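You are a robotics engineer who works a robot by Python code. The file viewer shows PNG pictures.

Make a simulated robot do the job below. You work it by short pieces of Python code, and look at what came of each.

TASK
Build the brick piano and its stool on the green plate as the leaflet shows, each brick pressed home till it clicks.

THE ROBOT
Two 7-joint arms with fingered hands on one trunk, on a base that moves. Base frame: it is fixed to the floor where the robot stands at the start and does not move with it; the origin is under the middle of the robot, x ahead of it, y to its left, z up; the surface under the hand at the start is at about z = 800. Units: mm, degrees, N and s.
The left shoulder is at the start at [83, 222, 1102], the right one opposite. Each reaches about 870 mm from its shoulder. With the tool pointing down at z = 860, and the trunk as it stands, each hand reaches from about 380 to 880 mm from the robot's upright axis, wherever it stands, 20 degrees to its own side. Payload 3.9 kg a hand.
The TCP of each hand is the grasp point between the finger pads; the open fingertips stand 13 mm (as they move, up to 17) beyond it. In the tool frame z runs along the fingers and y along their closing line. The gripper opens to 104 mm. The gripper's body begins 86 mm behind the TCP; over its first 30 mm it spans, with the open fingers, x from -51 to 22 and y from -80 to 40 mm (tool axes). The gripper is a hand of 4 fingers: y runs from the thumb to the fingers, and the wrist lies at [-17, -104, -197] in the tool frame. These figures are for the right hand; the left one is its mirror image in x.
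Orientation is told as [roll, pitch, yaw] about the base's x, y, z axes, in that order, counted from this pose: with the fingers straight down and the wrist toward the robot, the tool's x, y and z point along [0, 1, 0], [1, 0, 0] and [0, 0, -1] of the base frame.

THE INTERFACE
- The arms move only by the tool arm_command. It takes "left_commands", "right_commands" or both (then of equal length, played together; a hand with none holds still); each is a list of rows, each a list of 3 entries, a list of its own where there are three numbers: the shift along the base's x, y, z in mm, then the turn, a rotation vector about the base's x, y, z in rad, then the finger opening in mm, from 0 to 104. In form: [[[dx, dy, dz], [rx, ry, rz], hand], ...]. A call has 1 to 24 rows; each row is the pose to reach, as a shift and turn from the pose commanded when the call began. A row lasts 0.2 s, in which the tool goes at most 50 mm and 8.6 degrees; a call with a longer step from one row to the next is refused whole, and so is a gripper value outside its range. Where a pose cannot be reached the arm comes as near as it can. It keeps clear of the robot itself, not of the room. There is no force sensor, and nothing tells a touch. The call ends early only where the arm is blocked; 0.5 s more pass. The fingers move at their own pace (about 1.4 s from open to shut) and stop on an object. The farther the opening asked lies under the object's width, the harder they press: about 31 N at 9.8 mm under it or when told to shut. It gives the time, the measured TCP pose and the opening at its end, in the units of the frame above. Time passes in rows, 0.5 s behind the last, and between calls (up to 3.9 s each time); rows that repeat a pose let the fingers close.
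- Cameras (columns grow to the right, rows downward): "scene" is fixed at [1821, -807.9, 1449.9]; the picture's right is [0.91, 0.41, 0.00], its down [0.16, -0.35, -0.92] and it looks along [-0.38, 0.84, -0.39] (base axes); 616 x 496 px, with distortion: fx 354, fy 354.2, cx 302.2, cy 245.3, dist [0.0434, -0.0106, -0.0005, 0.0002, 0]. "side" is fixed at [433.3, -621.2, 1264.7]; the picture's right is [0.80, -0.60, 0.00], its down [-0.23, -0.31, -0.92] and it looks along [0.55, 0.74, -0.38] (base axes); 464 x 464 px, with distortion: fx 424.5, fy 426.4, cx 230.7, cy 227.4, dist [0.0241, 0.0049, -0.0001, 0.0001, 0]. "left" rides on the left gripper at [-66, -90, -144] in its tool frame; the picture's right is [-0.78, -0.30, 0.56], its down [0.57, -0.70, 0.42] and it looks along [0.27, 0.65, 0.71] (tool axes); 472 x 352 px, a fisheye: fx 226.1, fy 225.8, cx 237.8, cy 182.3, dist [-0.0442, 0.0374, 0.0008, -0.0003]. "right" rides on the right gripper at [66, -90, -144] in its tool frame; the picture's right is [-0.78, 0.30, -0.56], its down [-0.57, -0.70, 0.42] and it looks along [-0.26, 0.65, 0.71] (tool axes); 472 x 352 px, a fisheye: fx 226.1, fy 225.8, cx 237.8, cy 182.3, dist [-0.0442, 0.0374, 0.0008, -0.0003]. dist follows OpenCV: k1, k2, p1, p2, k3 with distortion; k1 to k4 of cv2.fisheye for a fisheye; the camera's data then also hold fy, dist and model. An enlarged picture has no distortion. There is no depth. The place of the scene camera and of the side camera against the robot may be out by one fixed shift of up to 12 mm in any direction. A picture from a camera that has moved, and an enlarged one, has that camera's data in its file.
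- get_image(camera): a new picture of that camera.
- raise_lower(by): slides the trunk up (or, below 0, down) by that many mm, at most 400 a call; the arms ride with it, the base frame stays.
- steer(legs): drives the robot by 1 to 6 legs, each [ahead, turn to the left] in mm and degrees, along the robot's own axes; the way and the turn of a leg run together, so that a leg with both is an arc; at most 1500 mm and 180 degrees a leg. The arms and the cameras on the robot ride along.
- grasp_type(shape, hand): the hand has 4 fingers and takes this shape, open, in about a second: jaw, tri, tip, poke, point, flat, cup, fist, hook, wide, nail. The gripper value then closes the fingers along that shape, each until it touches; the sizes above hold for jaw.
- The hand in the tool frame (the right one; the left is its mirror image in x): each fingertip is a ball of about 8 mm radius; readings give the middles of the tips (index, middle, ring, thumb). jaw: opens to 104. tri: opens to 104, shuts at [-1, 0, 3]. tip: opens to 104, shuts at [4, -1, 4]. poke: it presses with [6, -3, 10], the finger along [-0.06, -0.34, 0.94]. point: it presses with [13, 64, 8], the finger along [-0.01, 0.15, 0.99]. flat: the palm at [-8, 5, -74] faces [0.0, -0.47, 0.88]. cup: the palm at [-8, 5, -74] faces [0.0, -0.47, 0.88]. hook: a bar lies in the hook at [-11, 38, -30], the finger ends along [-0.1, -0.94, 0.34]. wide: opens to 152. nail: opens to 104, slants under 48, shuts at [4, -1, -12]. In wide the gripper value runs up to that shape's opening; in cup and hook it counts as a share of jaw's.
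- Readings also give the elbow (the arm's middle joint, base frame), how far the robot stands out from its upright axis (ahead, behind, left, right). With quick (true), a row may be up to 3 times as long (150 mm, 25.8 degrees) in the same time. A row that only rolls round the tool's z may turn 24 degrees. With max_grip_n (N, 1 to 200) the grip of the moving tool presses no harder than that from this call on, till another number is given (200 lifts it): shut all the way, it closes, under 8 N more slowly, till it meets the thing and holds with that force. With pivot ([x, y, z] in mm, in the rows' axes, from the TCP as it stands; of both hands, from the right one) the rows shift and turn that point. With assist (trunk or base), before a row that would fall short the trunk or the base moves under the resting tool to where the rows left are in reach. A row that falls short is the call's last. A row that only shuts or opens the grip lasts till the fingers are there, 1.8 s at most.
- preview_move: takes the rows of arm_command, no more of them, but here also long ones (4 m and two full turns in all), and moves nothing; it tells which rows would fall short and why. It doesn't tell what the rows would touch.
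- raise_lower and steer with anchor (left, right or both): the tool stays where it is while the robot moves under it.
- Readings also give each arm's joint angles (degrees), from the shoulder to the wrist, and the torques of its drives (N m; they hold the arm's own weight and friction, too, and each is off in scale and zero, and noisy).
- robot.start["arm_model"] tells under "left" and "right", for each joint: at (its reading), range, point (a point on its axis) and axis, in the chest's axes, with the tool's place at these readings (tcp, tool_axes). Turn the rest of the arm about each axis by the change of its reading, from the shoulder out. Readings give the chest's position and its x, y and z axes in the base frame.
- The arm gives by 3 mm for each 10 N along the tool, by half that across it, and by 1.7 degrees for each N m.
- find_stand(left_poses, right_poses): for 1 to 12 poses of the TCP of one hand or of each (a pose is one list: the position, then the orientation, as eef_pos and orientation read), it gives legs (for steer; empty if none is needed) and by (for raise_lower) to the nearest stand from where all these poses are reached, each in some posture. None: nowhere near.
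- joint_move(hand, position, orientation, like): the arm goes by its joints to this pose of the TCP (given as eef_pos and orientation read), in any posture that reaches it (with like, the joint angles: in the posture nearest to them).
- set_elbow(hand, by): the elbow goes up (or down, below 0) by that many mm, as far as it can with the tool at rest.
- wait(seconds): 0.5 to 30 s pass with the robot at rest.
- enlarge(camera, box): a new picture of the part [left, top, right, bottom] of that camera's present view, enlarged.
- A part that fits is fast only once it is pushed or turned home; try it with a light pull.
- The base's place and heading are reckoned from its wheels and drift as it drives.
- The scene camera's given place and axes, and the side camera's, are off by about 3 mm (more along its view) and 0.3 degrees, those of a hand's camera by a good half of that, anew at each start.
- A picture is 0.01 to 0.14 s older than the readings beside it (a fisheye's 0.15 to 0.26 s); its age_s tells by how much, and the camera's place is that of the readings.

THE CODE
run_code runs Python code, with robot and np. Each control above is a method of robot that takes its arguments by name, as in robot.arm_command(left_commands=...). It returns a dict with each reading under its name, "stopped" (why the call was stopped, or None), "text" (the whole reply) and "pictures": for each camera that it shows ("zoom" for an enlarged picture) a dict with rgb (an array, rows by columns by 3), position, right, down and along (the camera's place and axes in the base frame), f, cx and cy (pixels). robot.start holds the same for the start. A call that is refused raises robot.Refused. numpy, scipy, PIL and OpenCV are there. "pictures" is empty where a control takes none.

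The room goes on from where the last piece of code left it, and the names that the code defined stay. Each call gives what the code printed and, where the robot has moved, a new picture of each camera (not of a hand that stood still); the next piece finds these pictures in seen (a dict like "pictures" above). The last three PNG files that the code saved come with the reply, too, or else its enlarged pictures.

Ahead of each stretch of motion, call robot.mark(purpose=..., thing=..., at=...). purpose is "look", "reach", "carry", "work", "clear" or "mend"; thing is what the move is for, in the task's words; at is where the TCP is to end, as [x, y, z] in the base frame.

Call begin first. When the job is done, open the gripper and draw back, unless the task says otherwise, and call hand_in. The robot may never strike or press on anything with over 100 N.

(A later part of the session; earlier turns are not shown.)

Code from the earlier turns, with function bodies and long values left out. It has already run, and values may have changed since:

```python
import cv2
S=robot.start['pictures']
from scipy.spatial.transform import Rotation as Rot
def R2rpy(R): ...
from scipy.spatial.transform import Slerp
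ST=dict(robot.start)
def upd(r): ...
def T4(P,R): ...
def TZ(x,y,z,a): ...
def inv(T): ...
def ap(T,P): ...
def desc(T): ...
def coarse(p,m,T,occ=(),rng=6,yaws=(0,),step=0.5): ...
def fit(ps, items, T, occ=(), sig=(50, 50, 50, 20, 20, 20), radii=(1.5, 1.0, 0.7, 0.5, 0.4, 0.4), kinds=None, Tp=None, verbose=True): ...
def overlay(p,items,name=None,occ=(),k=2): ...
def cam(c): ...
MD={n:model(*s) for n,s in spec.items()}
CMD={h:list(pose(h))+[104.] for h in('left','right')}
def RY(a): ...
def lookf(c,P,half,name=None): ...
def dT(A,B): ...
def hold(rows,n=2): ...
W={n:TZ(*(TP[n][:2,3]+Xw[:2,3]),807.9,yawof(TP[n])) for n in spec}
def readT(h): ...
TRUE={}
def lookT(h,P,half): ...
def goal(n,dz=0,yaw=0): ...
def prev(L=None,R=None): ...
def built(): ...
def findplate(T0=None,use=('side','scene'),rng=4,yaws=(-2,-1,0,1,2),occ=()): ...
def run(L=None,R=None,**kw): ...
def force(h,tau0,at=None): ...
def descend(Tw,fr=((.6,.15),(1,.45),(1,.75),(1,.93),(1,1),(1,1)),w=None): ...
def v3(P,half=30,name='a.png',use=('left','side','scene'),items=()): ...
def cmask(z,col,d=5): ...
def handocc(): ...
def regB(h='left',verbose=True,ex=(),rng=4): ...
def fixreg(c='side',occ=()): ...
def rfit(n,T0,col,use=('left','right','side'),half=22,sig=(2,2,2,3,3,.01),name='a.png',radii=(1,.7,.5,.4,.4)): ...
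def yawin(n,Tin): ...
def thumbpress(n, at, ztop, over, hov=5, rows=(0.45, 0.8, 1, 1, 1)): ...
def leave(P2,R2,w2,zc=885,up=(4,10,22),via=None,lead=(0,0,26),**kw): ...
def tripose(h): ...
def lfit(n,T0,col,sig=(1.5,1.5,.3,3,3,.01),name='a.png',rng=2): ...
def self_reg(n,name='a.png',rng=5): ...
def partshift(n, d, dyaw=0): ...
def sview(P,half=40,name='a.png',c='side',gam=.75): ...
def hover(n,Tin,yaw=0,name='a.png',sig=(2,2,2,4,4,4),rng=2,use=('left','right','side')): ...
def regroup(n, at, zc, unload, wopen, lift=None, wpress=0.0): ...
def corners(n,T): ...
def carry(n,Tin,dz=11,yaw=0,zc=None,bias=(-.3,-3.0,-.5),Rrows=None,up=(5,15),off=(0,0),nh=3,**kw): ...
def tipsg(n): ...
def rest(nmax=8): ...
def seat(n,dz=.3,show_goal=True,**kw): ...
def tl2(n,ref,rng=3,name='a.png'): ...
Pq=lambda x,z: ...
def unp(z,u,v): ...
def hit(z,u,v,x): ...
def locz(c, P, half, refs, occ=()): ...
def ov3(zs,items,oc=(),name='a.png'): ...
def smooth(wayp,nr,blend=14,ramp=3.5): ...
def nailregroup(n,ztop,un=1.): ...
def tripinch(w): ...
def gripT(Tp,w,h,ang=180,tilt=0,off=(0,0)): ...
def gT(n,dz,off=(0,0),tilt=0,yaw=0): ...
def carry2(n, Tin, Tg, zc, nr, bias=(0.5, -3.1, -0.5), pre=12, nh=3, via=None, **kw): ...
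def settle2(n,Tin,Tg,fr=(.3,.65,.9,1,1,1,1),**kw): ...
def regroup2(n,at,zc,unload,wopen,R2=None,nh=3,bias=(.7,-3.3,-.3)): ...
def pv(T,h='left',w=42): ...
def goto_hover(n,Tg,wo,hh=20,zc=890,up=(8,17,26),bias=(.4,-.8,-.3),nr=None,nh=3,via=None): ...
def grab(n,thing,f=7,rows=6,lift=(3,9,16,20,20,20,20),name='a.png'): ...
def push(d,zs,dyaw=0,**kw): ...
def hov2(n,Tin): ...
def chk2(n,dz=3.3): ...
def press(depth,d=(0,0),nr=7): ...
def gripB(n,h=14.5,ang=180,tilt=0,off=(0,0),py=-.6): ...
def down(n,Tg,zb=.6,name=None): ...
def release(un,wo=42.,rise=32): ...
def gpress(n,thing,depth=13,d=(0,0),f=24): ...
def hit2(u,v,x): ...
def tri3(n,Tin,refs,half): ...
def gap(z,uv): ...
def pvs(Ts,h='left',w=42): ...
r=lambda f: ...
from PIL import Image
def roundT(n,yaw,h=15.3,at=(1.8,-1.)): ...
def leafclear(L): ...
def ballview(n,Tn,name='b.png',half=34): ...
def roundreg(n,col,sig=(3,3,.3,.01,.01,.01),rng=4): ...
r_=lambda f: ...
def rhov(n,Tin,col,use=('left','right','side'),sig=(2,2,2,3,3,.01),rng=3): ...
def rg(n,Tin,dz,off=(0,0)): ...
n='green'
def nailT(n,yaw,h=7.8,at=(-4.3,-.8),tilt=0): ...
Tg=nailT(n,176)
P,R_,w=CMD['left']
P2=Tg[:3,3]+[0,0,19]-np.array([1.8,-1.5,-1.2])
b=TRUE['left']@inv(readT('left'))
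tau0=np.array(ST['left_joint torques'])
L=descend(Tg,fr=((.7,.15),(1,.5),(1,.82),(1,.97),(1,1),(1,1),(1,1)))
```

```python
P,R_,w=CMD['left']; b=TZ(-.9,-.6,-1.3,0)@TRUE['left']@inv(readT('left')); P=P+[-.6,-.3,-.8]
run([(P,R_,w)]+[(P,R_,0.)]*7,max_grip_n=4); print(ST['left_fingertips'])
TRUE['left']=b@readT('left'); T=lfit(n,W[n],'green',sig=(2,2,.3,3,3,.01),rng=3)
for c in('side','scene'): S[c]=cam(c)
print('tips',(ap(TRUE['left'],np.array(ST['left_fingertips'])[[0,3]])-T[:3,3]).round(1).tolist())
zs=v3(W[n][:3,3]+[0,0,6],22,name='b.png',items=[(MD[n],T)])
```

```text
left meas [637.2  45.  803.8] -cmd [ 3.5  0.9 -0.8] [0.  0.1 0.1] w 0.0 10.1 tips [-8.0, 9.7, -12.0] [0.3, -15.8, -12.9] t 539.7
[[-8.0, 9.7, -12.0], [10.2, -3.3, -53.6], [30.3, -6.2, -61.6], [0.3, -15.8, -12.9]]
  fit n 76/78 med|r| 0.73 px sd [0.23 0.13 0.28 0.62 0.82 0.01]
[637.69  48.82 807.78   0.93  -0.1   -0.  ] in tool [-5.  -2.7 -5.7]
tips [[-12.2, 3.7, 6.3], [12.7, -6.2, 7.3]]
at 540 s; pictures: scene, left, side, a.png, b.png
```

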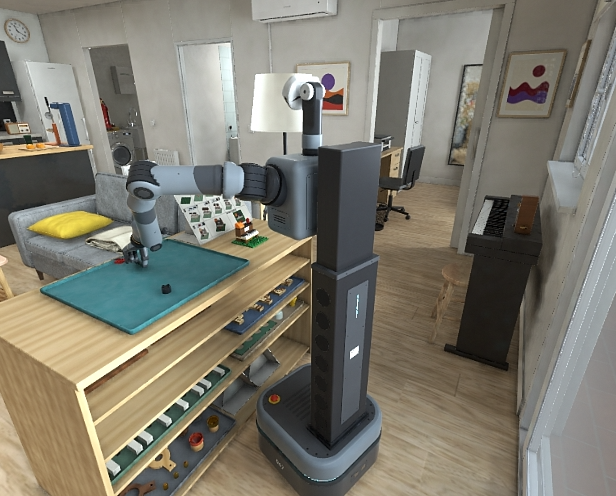

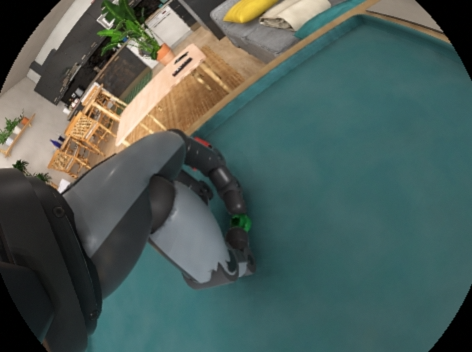

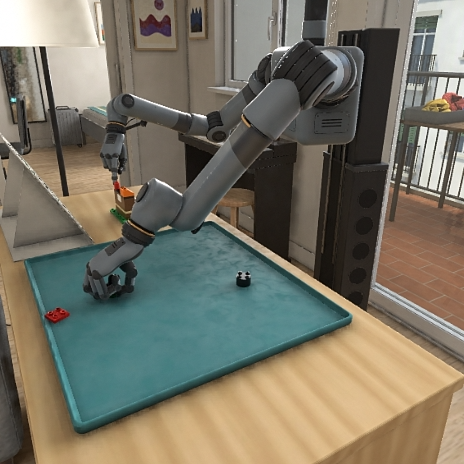

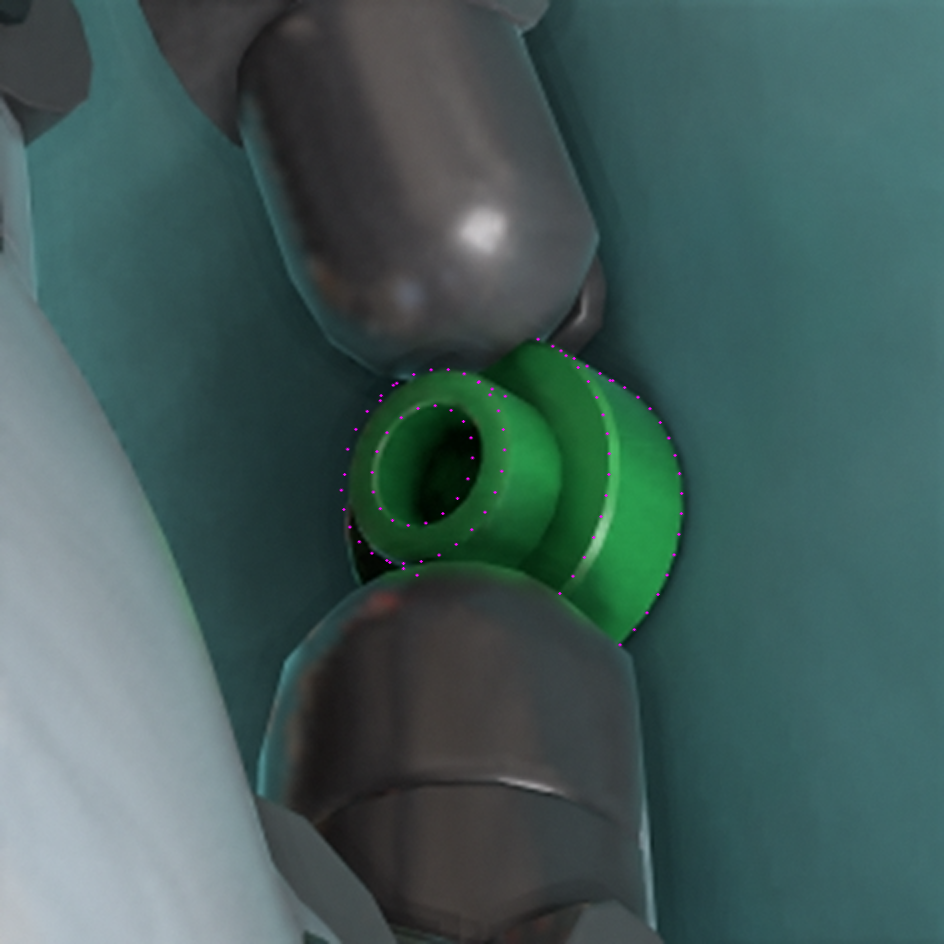

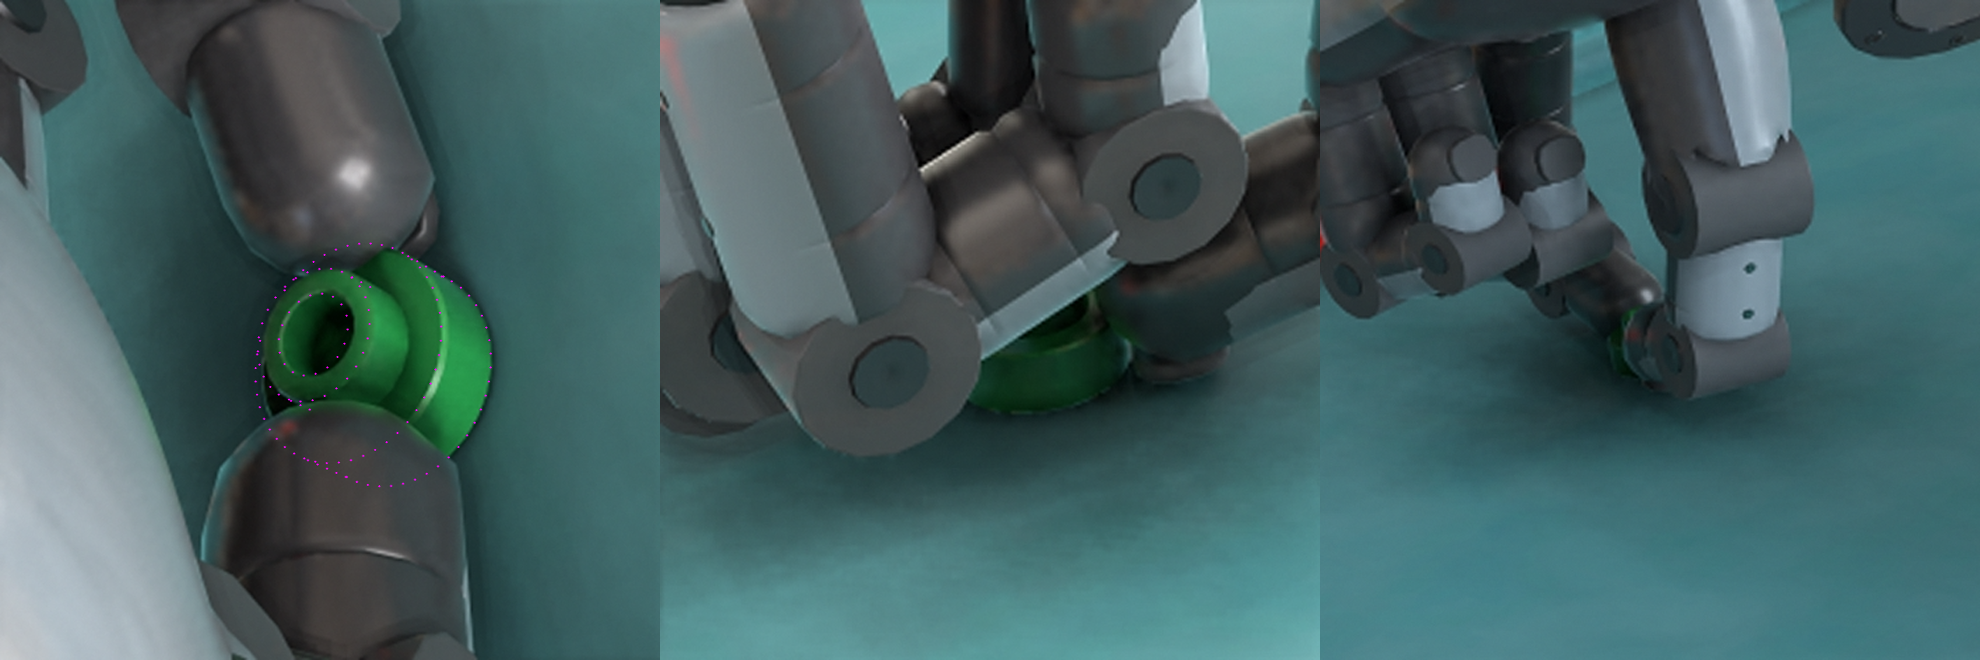

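```python
Tin=inv(TRUE['left'])@T; Tin=TZ(.5,.7,1.1,0)@Tin; b=TZ(0,0,0,0)@TRUE['left']@inv(readT('left')); P,R_,w=CMD['left']
robot.mark(purpose='carry',thing='green round plate',at=[float(x) for x in goal(n,3)[:3,3]+[0,0,-4.6]])
run([(P+[0,0,z],R_,0.) for z in (2,6,12,16,16,16,16)]); print(ST['left_fingertips'])
TRUE['left']=b@readT('left'); T=lfit(n,TRUE['left']@Tin,'green',sig=(2,2,.5,5,5,.01),rng=3); Tin=inv(TRUE['left'])@T
for c in('side','scene'): S[c]=cam(c)
print('tips',ap(inv(Tin),np.array(ST['left_fingertips'])[[0,3]]).round(1).tolist())
zs=v3(T[:3,3]+[0,0,6],22,name='b.png',items=[(MD[n],T)])
```

```text
left meas [635.4  44.1 818.3] -cmd [ 1.7 -0.  -2.3] [0.  0.1 0.1] w 0.0 9.2 tips [-8.0, 9.7, -12.0] [-1.3, -16.1, -12.4] t 541.2
[[-8.0, 9.7, -12.0], [10.2, -3.3, -53.6], [30.3, -6.2, -61.6], [-1.3, -16.1, -12.4]]
  fit n 65/71 med|r| 1.27 px sd [0.36 0.2  0.45 0.9  0.9  0.03]
[637.3   48.45 820.91   5.8    1.55   0.06] in tool [-5.7 -4.1 -4.3]
tips [[-13.8, 3.9, 6.9], [11.5, -4.3, 8.9]]
at 541 s; pictures: scene, left, side, a.png, b.png
```

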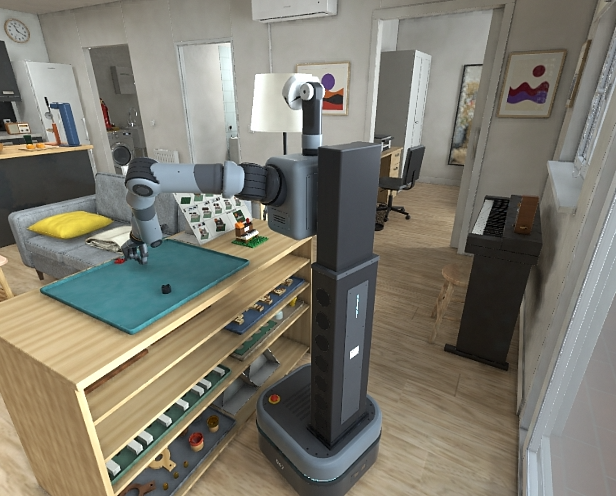

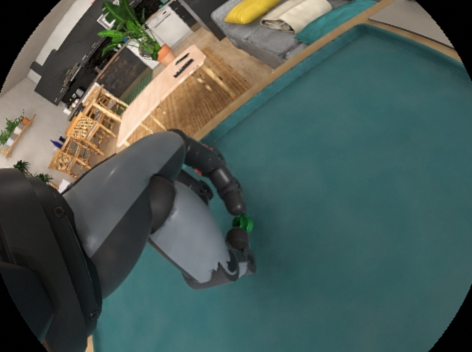

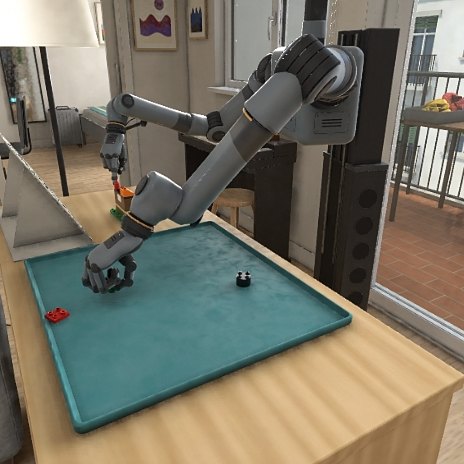

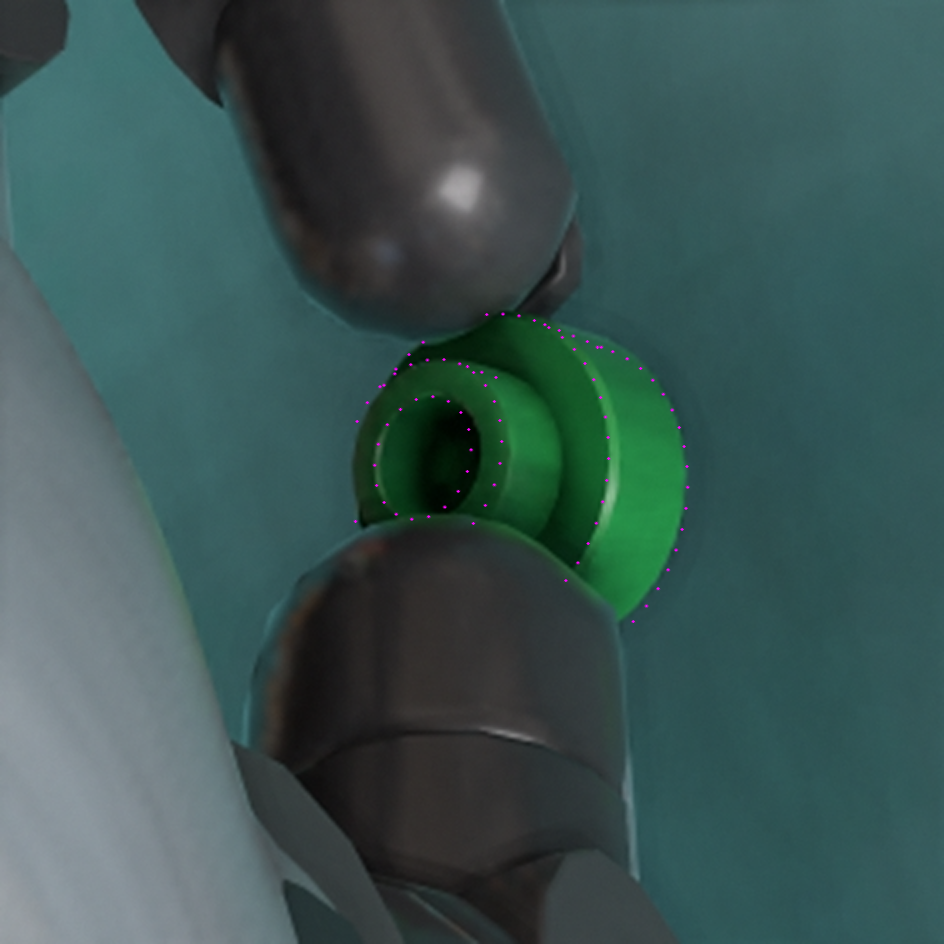

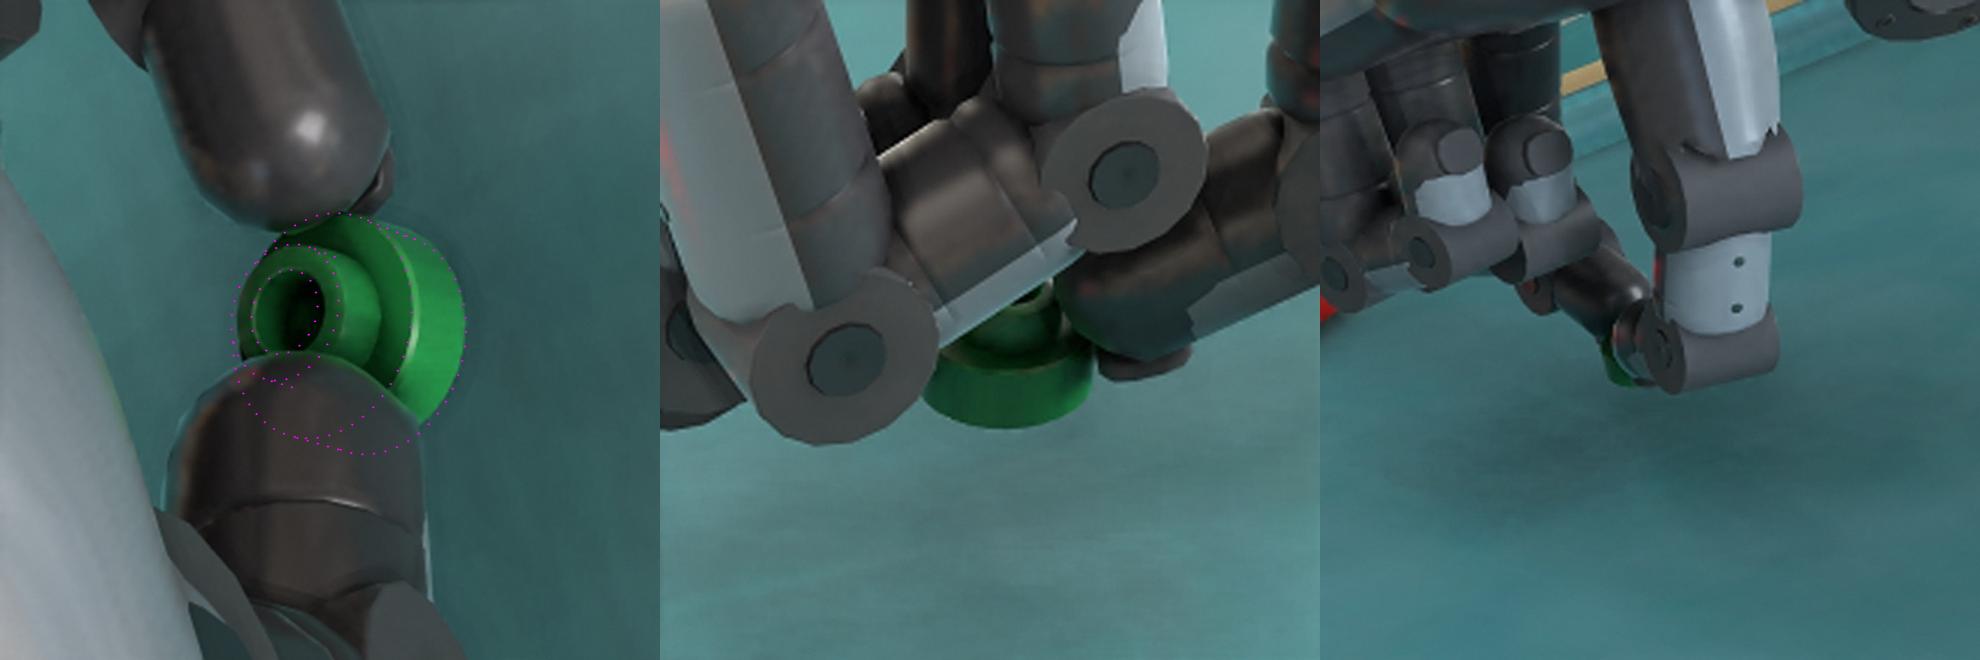

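```python
cam('left')
Tt=TRUE['left']; T0=Tt@Tin; i,m,_,t=np.array(ST['left_fingertips'],float); oc=[(dict(caps=[(i,i+[0,18,-6],7.3),(t,t+[0,-17,-5],9.2)]),Tt)]
zl_=cmask(lookT('left',ap(T0,[0,0,5]),15),'green')
best=[]
for rx in(-5,5,15):
  for ry in(-5,5,15):
    Ts=T4(T0[:3,3],Rot.from_euler('xy',[rx,ry],degrees=True).as_matrix()); Ts=coarse(zl_,MD[n],Ts,occ=oc,rng=2,step=.25)
    T=fit(zl_,MD[n],Ts,occ=oc,sig=(2,2,.6,20,20,.01),radii=(1,.7,.5,.4,.3,.3),Tp=T0,verbose=False); best.append(T); print(rx,ry,desc(T))
T=best[5]; overlay(zl_,[(MD[n],T)],'a.png',occ=oc)
S['side']=cam('side'); z=sview(T[:3,3]+[0,0,5],16,'b.png')
```

```text
-5 -5 [637.26  48.02 820.72   3.51   1.07   0.01]
-5 5 [637.13  48.55 820.84   4.38   3.68  -0.  ]
-5 15 [636.79  48.5  820.89  -4.11  14.08  -1.3 ]
5 -5 [637.15  48.57 820.87   4.43   3.71  -0.  ]
5 5 [637.11  48.77 820.88   5.54   3.93   0.05]
5 15 [636.18  48.29 820.73   3.38   8.59  -0.15]
15 -5 [637.12  48.85 820.91   5.93   4.11   0.07]
15 5 [637.17  48.77 820.91   5.48   3.7    0.05]
15 15 [636.45  49.04 820.82  15.54  11.27   1.15]
at 541 s; pictures: a.png, b.png
```

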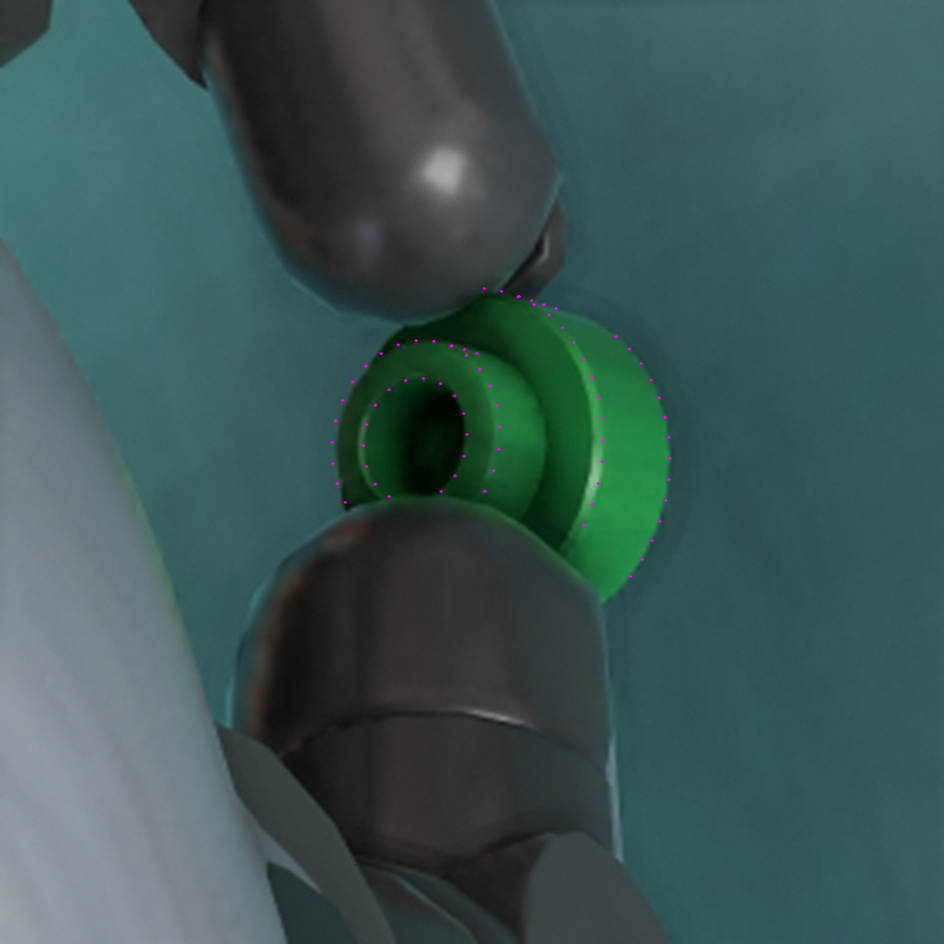

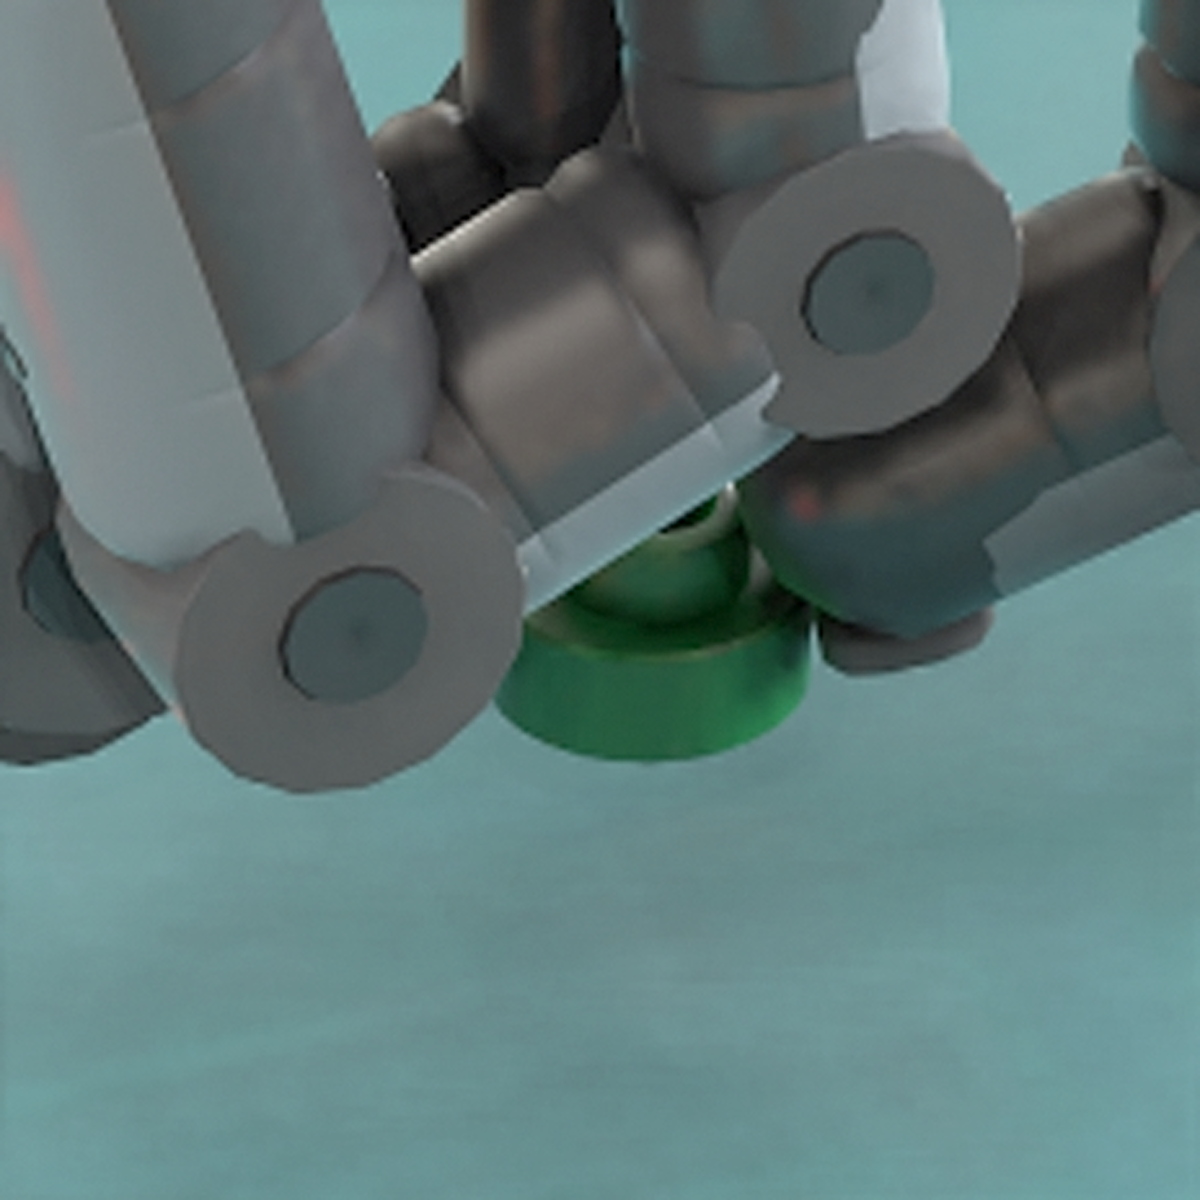

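```python
T=best[7]; Tin=inv(Tt)@T
def gz():
    cam('left'); return robot.enlarge(camera='left',box=[222,203,262,243])['pictures']['zoom']['rgb']
g0=gz(); upd(robot.wait(seconds=3)); g1=gz(); print(ST['left_fingertips'])
def cmp(g0,g1,name='a.png'):
    d=np.abs(cv2.GaussianBlur(g0.astype(float),(0,0),1)-cv2.GaussianBlur(g1.astype(float),(0,0),1)); Image.fromarray(np.hstack([g0,g1,np.clip(d*4,0,255).astype(np.uint8)])).save(name)
cmp(g0,g1)
```

```text
[[-8.0, 9.7, -12.0], [10.2, -3.3, -53.6], [30.3, -6.2, -61.6], [-1.3, -16.1, -12.4]]
at 544 s; pictures: scene, side, a.png
```

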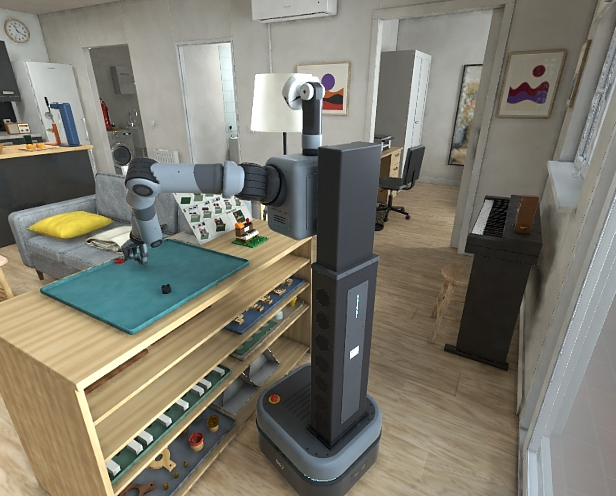

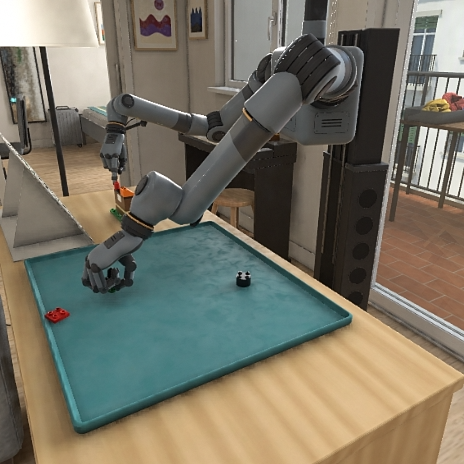

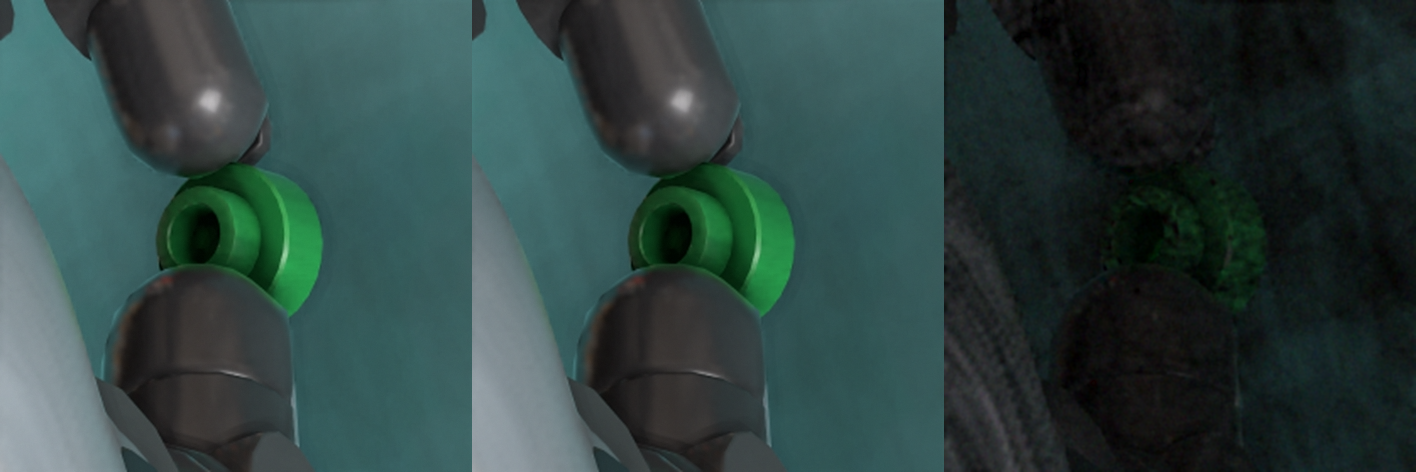

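```python
P,R_,w=CMD['left']
L=hold(smooth([(P,R_,w),(np.array([745,235,828.]),R_,w)],12,ramp=4),2); print([np.round(l[0]).tolist() for l in L])
assert prev(L); run(L); print(ST['left_fingertips']); g2=gz(); cmp(g0,g2)
```

```text
[[636.0, 48.0, 821.0], [642.0, 58.0, 821.0], [651.0, 74.0, 822.0], [664.0, 95.0, 823.0], [677.0, 119.0, 823.0], [691.0, 142.0, 824.0], [704.0, 165.0, 825.0], [718.0, 188.0, 826.0], [730.0, 209.0, 827.0], [738.0, 223.0, 828.0], [743.0, 232.0, 828.0], [745.0, 235.0, 828.0], [745.0, 235.0, 828.0], [745.0, 235.0, 828.0]]
every row is in reach
left meas [746.5 237.6 826.5] -cmd [ 1.5  2.6 -1.5] [0.  0.1 0.1] w 0.0 9.3 tips [-8.0, 9.7, -12.0] [0.8, -15.5, -14.2] t 547.1
[[-8.0, 9.7, -12.0], [10.2, -3.3, -53.6], [30.3, -6.2, -61.6], [0.8, -15.5, -14.2]]
at 547 s; pictures: scene, left, side, a.png
```

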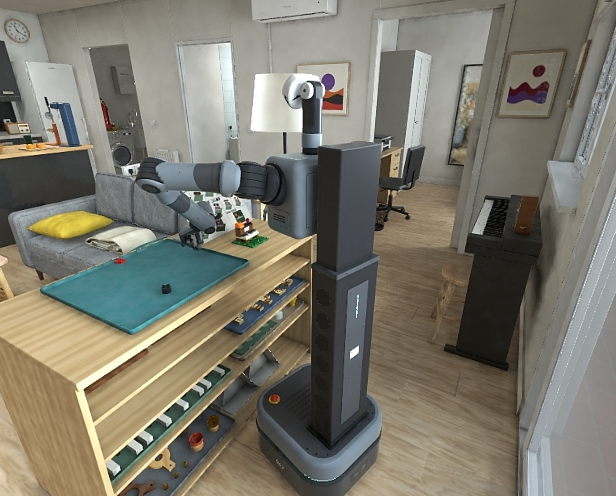

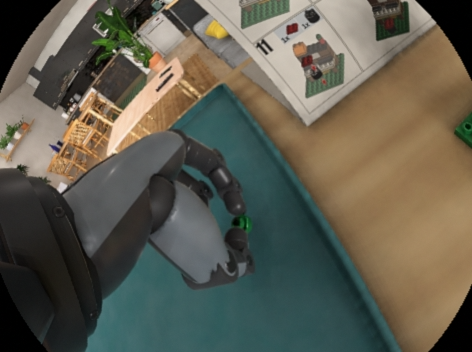

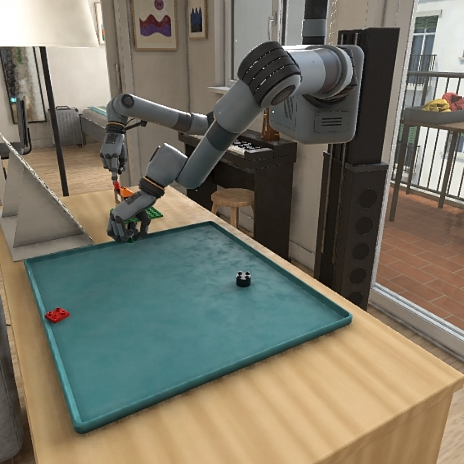

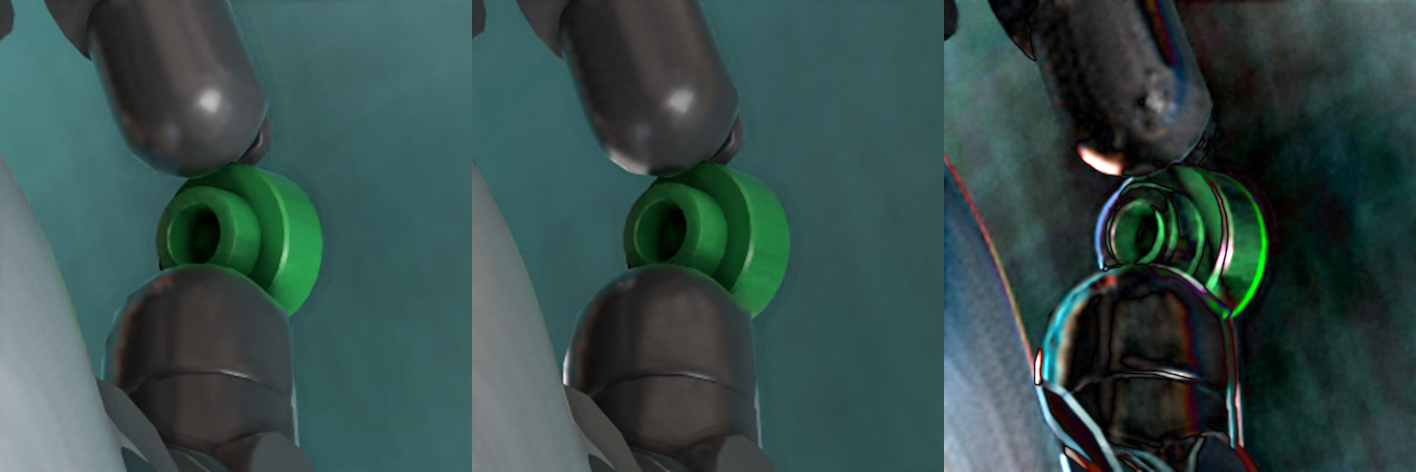

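```python
def gfit(Tin,name='a.png',sig=(2,2,.6,15,15,.01)):
    Tt=TRUE['left']; T0=Tt@Tin; i,m,_,t=np.array(ST['left_fingertips'],float); oc=[(dict(caps=[(i,i+[0,18,-6],7.3),(t,t+[0,-17,-5],9.2)]),Tt)]
    z=cmask(lookT('left',ap(T0,[0,0,5]),15),'green'); T=coarse(z,MD[n],T0,occ=oc,rng=2,step=.25)
    T=fit(z,MD[n],T,occ=oc,sig=sig,radii=(1,.7,.5,.4,.3,.3),Tp=T0); print(desc(T),'in tool',(inv(Tt)@T)[:3,3].round(1)); overlay(z,[(MD[n],T)],name,occ=oc); return inv(Tt)@T
TRUE['left']=readT('left'); Tin=gfit(Tin)
Tg=gT(n,10,yaw=1.5); Tw=Tg@inv(Tin); P,R_,w=CMD['left']; Rc=Tw[:3,:3]@TRUE['left'][:3,:3].T@R_; Pc=Tw[:3,3]-np.array([2.2,-2.3,-1.7]); print(Pc,R2rpy(Rc))
sl=Slerp([0,1],Rot.from_matrix([R_,Rc])); r_=lambda f:sl(f).as_matrix()
L=smooth([(P,R_,w),(np.array([768,300,850.]),r_(.2),w),(np.array([790,400,912.]),r_(.7),w),(np.r_[Pc[:2]-[5,25],916],Rc,w),(Pc+[0,0,9],Rc,w),(Pc,Rc,w)],21,blend=16,ramp=4)
L=hold(L,3); print([np.round(l[0]).tolist() for l in L],leafclear(L)); prev(L)
```

```text
fit n 70/71 med|r| 0.97 px sd [0.41 0.22 0.52 0.69 0.87 0.02]
[750.95 241.17 829.97   4.48   1.14   0.  ] in tool [-5.3 -3.4 -4. ]
[815.52647222 527.13686772 904.72206698] [  4.26724325   1.75542388 176.29552025]
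[[746.0, 238.0, 829.0], [749.0, 245.0, 832.0], [753.0, 257.0, 835.0], [758.0, 273.0, 841.0], [764.0, 290.0, 847.0], [769.0, 307.0, 855.0], [773.0, 323.0, 864.0], [777.0, 339.0, 874.0], [780.0, 355.0, 884.0], [784.0, 371.0, 894.0], [787.0, 387.0, 904.0], [791.0, 404.0, 911.0], [795.0, 423.0, 913.0], [798.0, 442.0, 914.0], [802.0, 461.0, 914.0], [806.0, 479.0, 915.0], [810.0, 498.0, 915.0], [813.0, 514.0, 914.0], [815.0, 524.0, 912.0], [816.0, 527.0, 907.0], [816.0, 527.0, 905.0], [816.0, 527.0, 905.0], [816.0, 527.0, 905.0], [816.0, 527.0, 905.0]] [64, 57, 46, 33, 27, 32, 40, 48, 56, 63, 71, 78, 82, 85, 89, 92, 96, 98, 98, 97, 95, 95, 95, 95]
every row is in reach
at 547 s; pictures: scene, side, a.png
```

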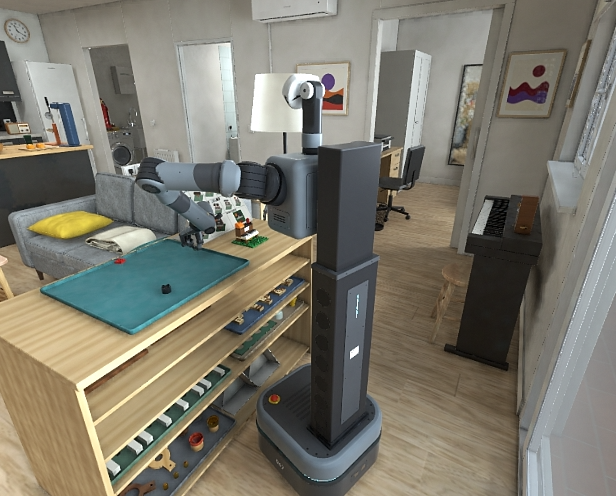

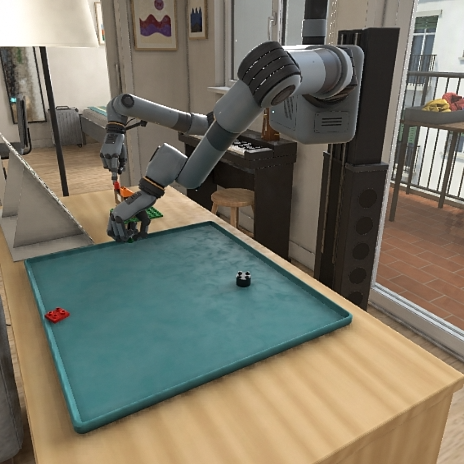

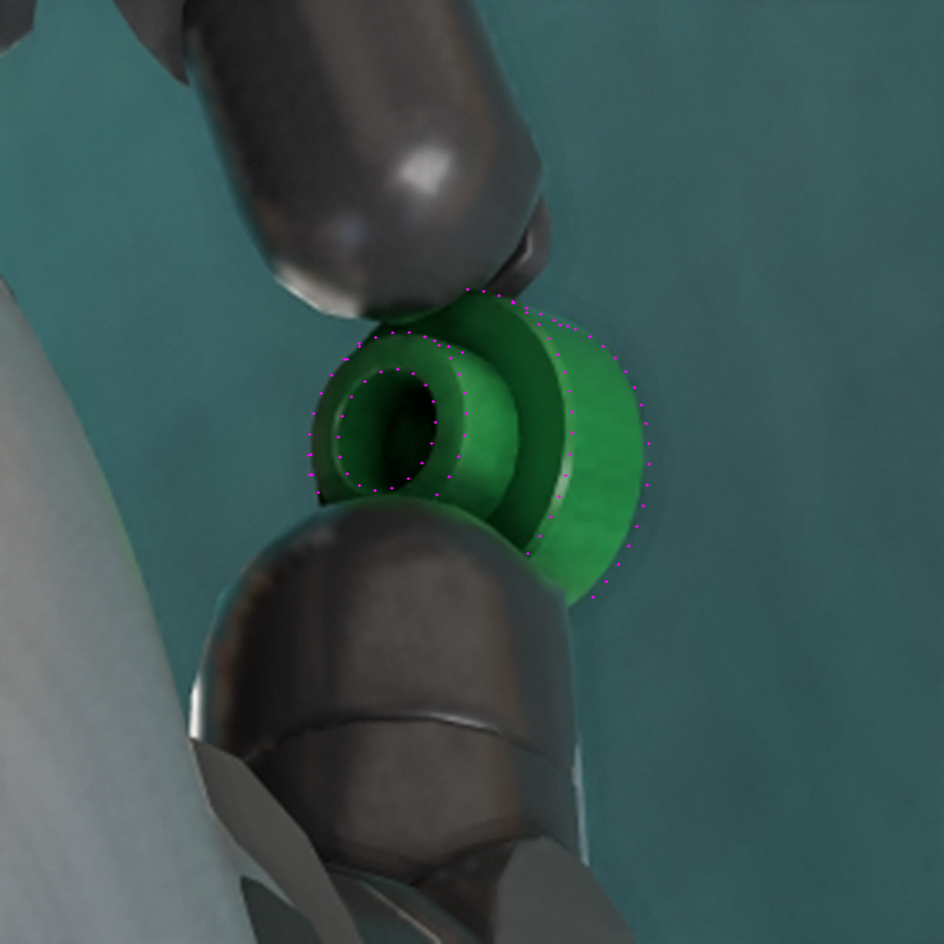

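```python
run(L); print(ST['left_fingertips'])
def ghov(Tin,use=('left','right','side'),sig=(2,2,2,5,5,.01),half=17):
    for c in('side','scene'): S[c]=cam(c)
    findplate(rng=2,yaws=(-1,0,1),occ=[(MD[n],readT('left')@Tin),(handocc(),readT('left'))])
    Tt=regB('left',ex=[(MD[n],readT('left')@Tin)]); cam('right'); regB('right',False,ex=[(MD[n],Tt@Tin)])
    Tin=gfit(Tin,name=None); T0=Tt@Tin; c=ap(T0,[0,0,2]); zs=[lookT(h,c,half) if h in('left','right') else lookf(h,c,half) for h in use]
    i,m,_,t=np.array(ST['left_fingertips'],float); oc=[(dict(caps=[(i,i+[0,18,-6],7.3),(t,t+[0,-17,-5],9.2)]),Tt)]+built()
    zm=[cmask(z,'green',5) for z in zs]
    T=fit(zm,MD[n],T0,occ=oc,sig=sig,radii=(2,1.5,1,.7,.5,.4)); print([len(q['P']) for q in fit.M]); Tg=inv(goal(n))@T
    print(n,'in goal frame',Tg[:3,3].round(2),'axis tilt x,y',np.degrees(Tg[:2,2]).round(1),'change',dT(T,T0))
    ims=[overlay(z,[(MD[n],T),(MD['red11'],W['red11'])],occ=oc[:1]) for z in zs]; ims=[cv2.resize(im[:,(im.shape[1]-im.shape[0])//2:][:,:im.shape[0]],(660,660),interpolation=cv2.INTER_AREA) for im in ims]
    Image.fromarray(np.hstack(ims)).save('a.png'); Tn=inv(Tt)@T
    print('tips',ap(inv(Tn),np.array(ST['left_fingertips'])[[0,3]]).round(1).tolist()); return Tn
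Tin=ghov(Tin)
```

```text
left meas [818.  530.  904.2] -cmd [ 2.5  2.9 -0.5] [-0.   0.1  0.2] w 0.0 9.3 tips [-8.0, 9.7, -12.0] [0.8, -15.5, -14.2] t 552.1
[[-8.0, 9.7, -12.0], [10.2, -3.3, -53.6], [30.3, -6.2, -61.6], [0.8, -15.5, -14.2]]
  fit n 8291/8664 med|r| 0.54 px sd [0.02 0.04 0.01 0.01 0.01 0.03]
plate [860.39 489.22 800.77   0.03  -0.03  -1.52] moved [ 0.    0.    0.01  0.    0.   -0.  ]
  fit n 15199/17815 med|r| 0.34 px sd [0.01 0.02 0.05 0.02 0.02 0.01]
  true-camimplied [-0.29 -2.28 -0.2   0.54  0.44  0.11] true-cmd [ 2.14 -2.1  -0.51  0.33  0.46  0.26] true-read [-0.33 -4.97  0.02  0.36  0.41  0.06]
  fit n 63/65 med|r| 1.19 px sd [0.42 0.26 0.51 0.92 1.09 0.01]
[820.95 530.15 907.6    0.04   0.09   0.15] in tool [-5.1 -3.  -3.7]
  fit n 201/213 med|r| 0.90 px sd [0.09 0.09 0.05 0.5  0.55 0.01]
[63, 68, 70]
green in goal frame [-1.32 -0.27 10.06] axis tilt x,y [ 1.3 -1.4] change [-0.88 -0.17 -0.78  1.45  1.19  0.  ]
tips [[-12.0, 4.7, 8.2], [12.5, -5.4, 12.4]]
at 552 s; pictures: scene, left, side, a.png
```

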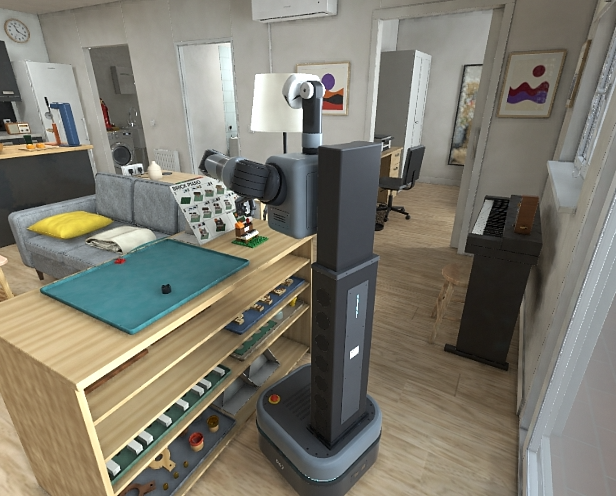

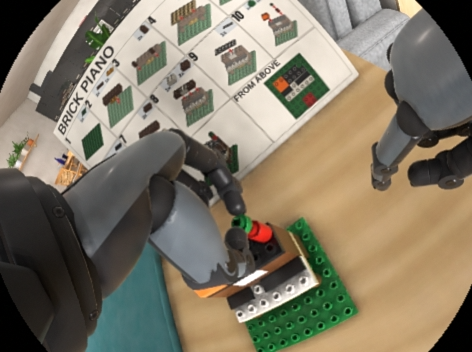

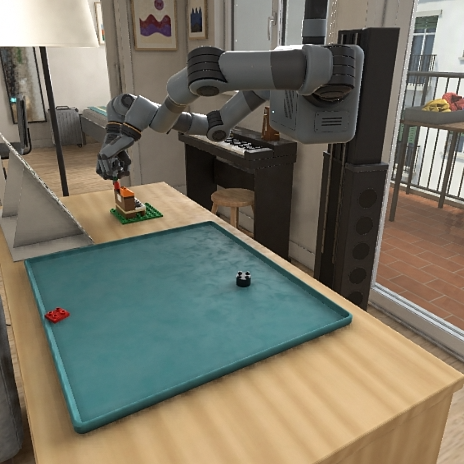

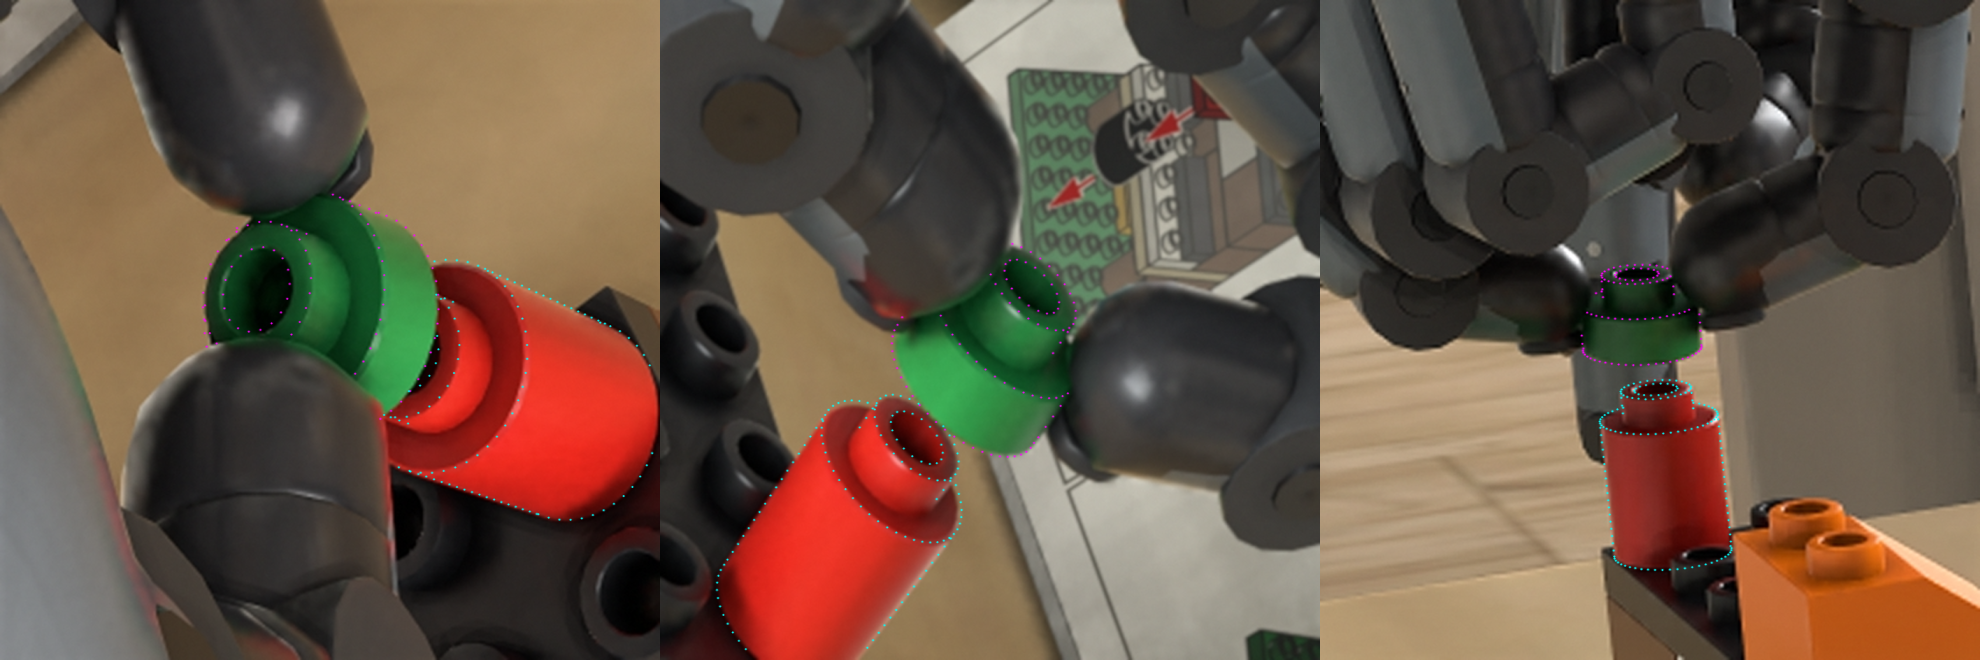

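```python
settle2(n,Tin,rg(n,Tin,5.2,off=(-.15,0))); print(ST['left_fingertips']); Tin=ghov(Tin)
```

```text
step [ 1.24  0.17 -4.78]
left meas [818.6 528.3 898.6] -cmd [ 1.8  1.  -1.3] [0.1 0.1 0. ] w 0.0 9.3 tips [-8.0, 9.7, -12.0] [0.8, -15.5, -14.2] t 553.5
[[-8.0, 9.7, -12.0], [10.2, -3.3, -53.6], [30.3, -6.2, -61.6], [0.8, -15.5, -14.2]]
  fit n 8219/8582 med|r| 0.53 px sd [0.02 0.04 0.01 0.01 0.01 0.03]
plate [860.38 489.21 800.77   0.03  -0.03  -1.52] moved [-0.   -0.01  0.01  0.    0.    0.  ]
  fit n 14277/16902 med|r| 0.34 px sd [0.01 0.02 0.05 0.02 0.02 0.01]
  true-camimplied [ 1.12 -1.97 -1.33  0.08  0.2   0.12] true-cmd [ 2.35 -3.19 -1.39 -0.03  0.15  0.25] true-read [ 0.51 -4.18 -0.05 -0.17 -0.    0.21]
  fit n 65/66 med|r| 0.88 px sd [0.34 0.24 0.46 0.86 1.06 0.01]
[821.21 528.86 900.58  -0.37  -0.31   0.16] in tool [-4.6 -1.9 -2.4]
  fit n 194/208 med|r| 0.84 px sd [0.11 0.11 0.06 0.56 0.63 0.01]
[62, 65, 67]
green in goal frame [ 0.1  -1.01  4.36] axis tilt x,y [0.  0.3] change [0.27 0.33 0.56 0.1  0.33 0.  ]
tips [[-12.1, 4.7, 8.1], [12.4, -5.4, 12.4]]
at 554 s; pictures: scene, left, side, a.png
```

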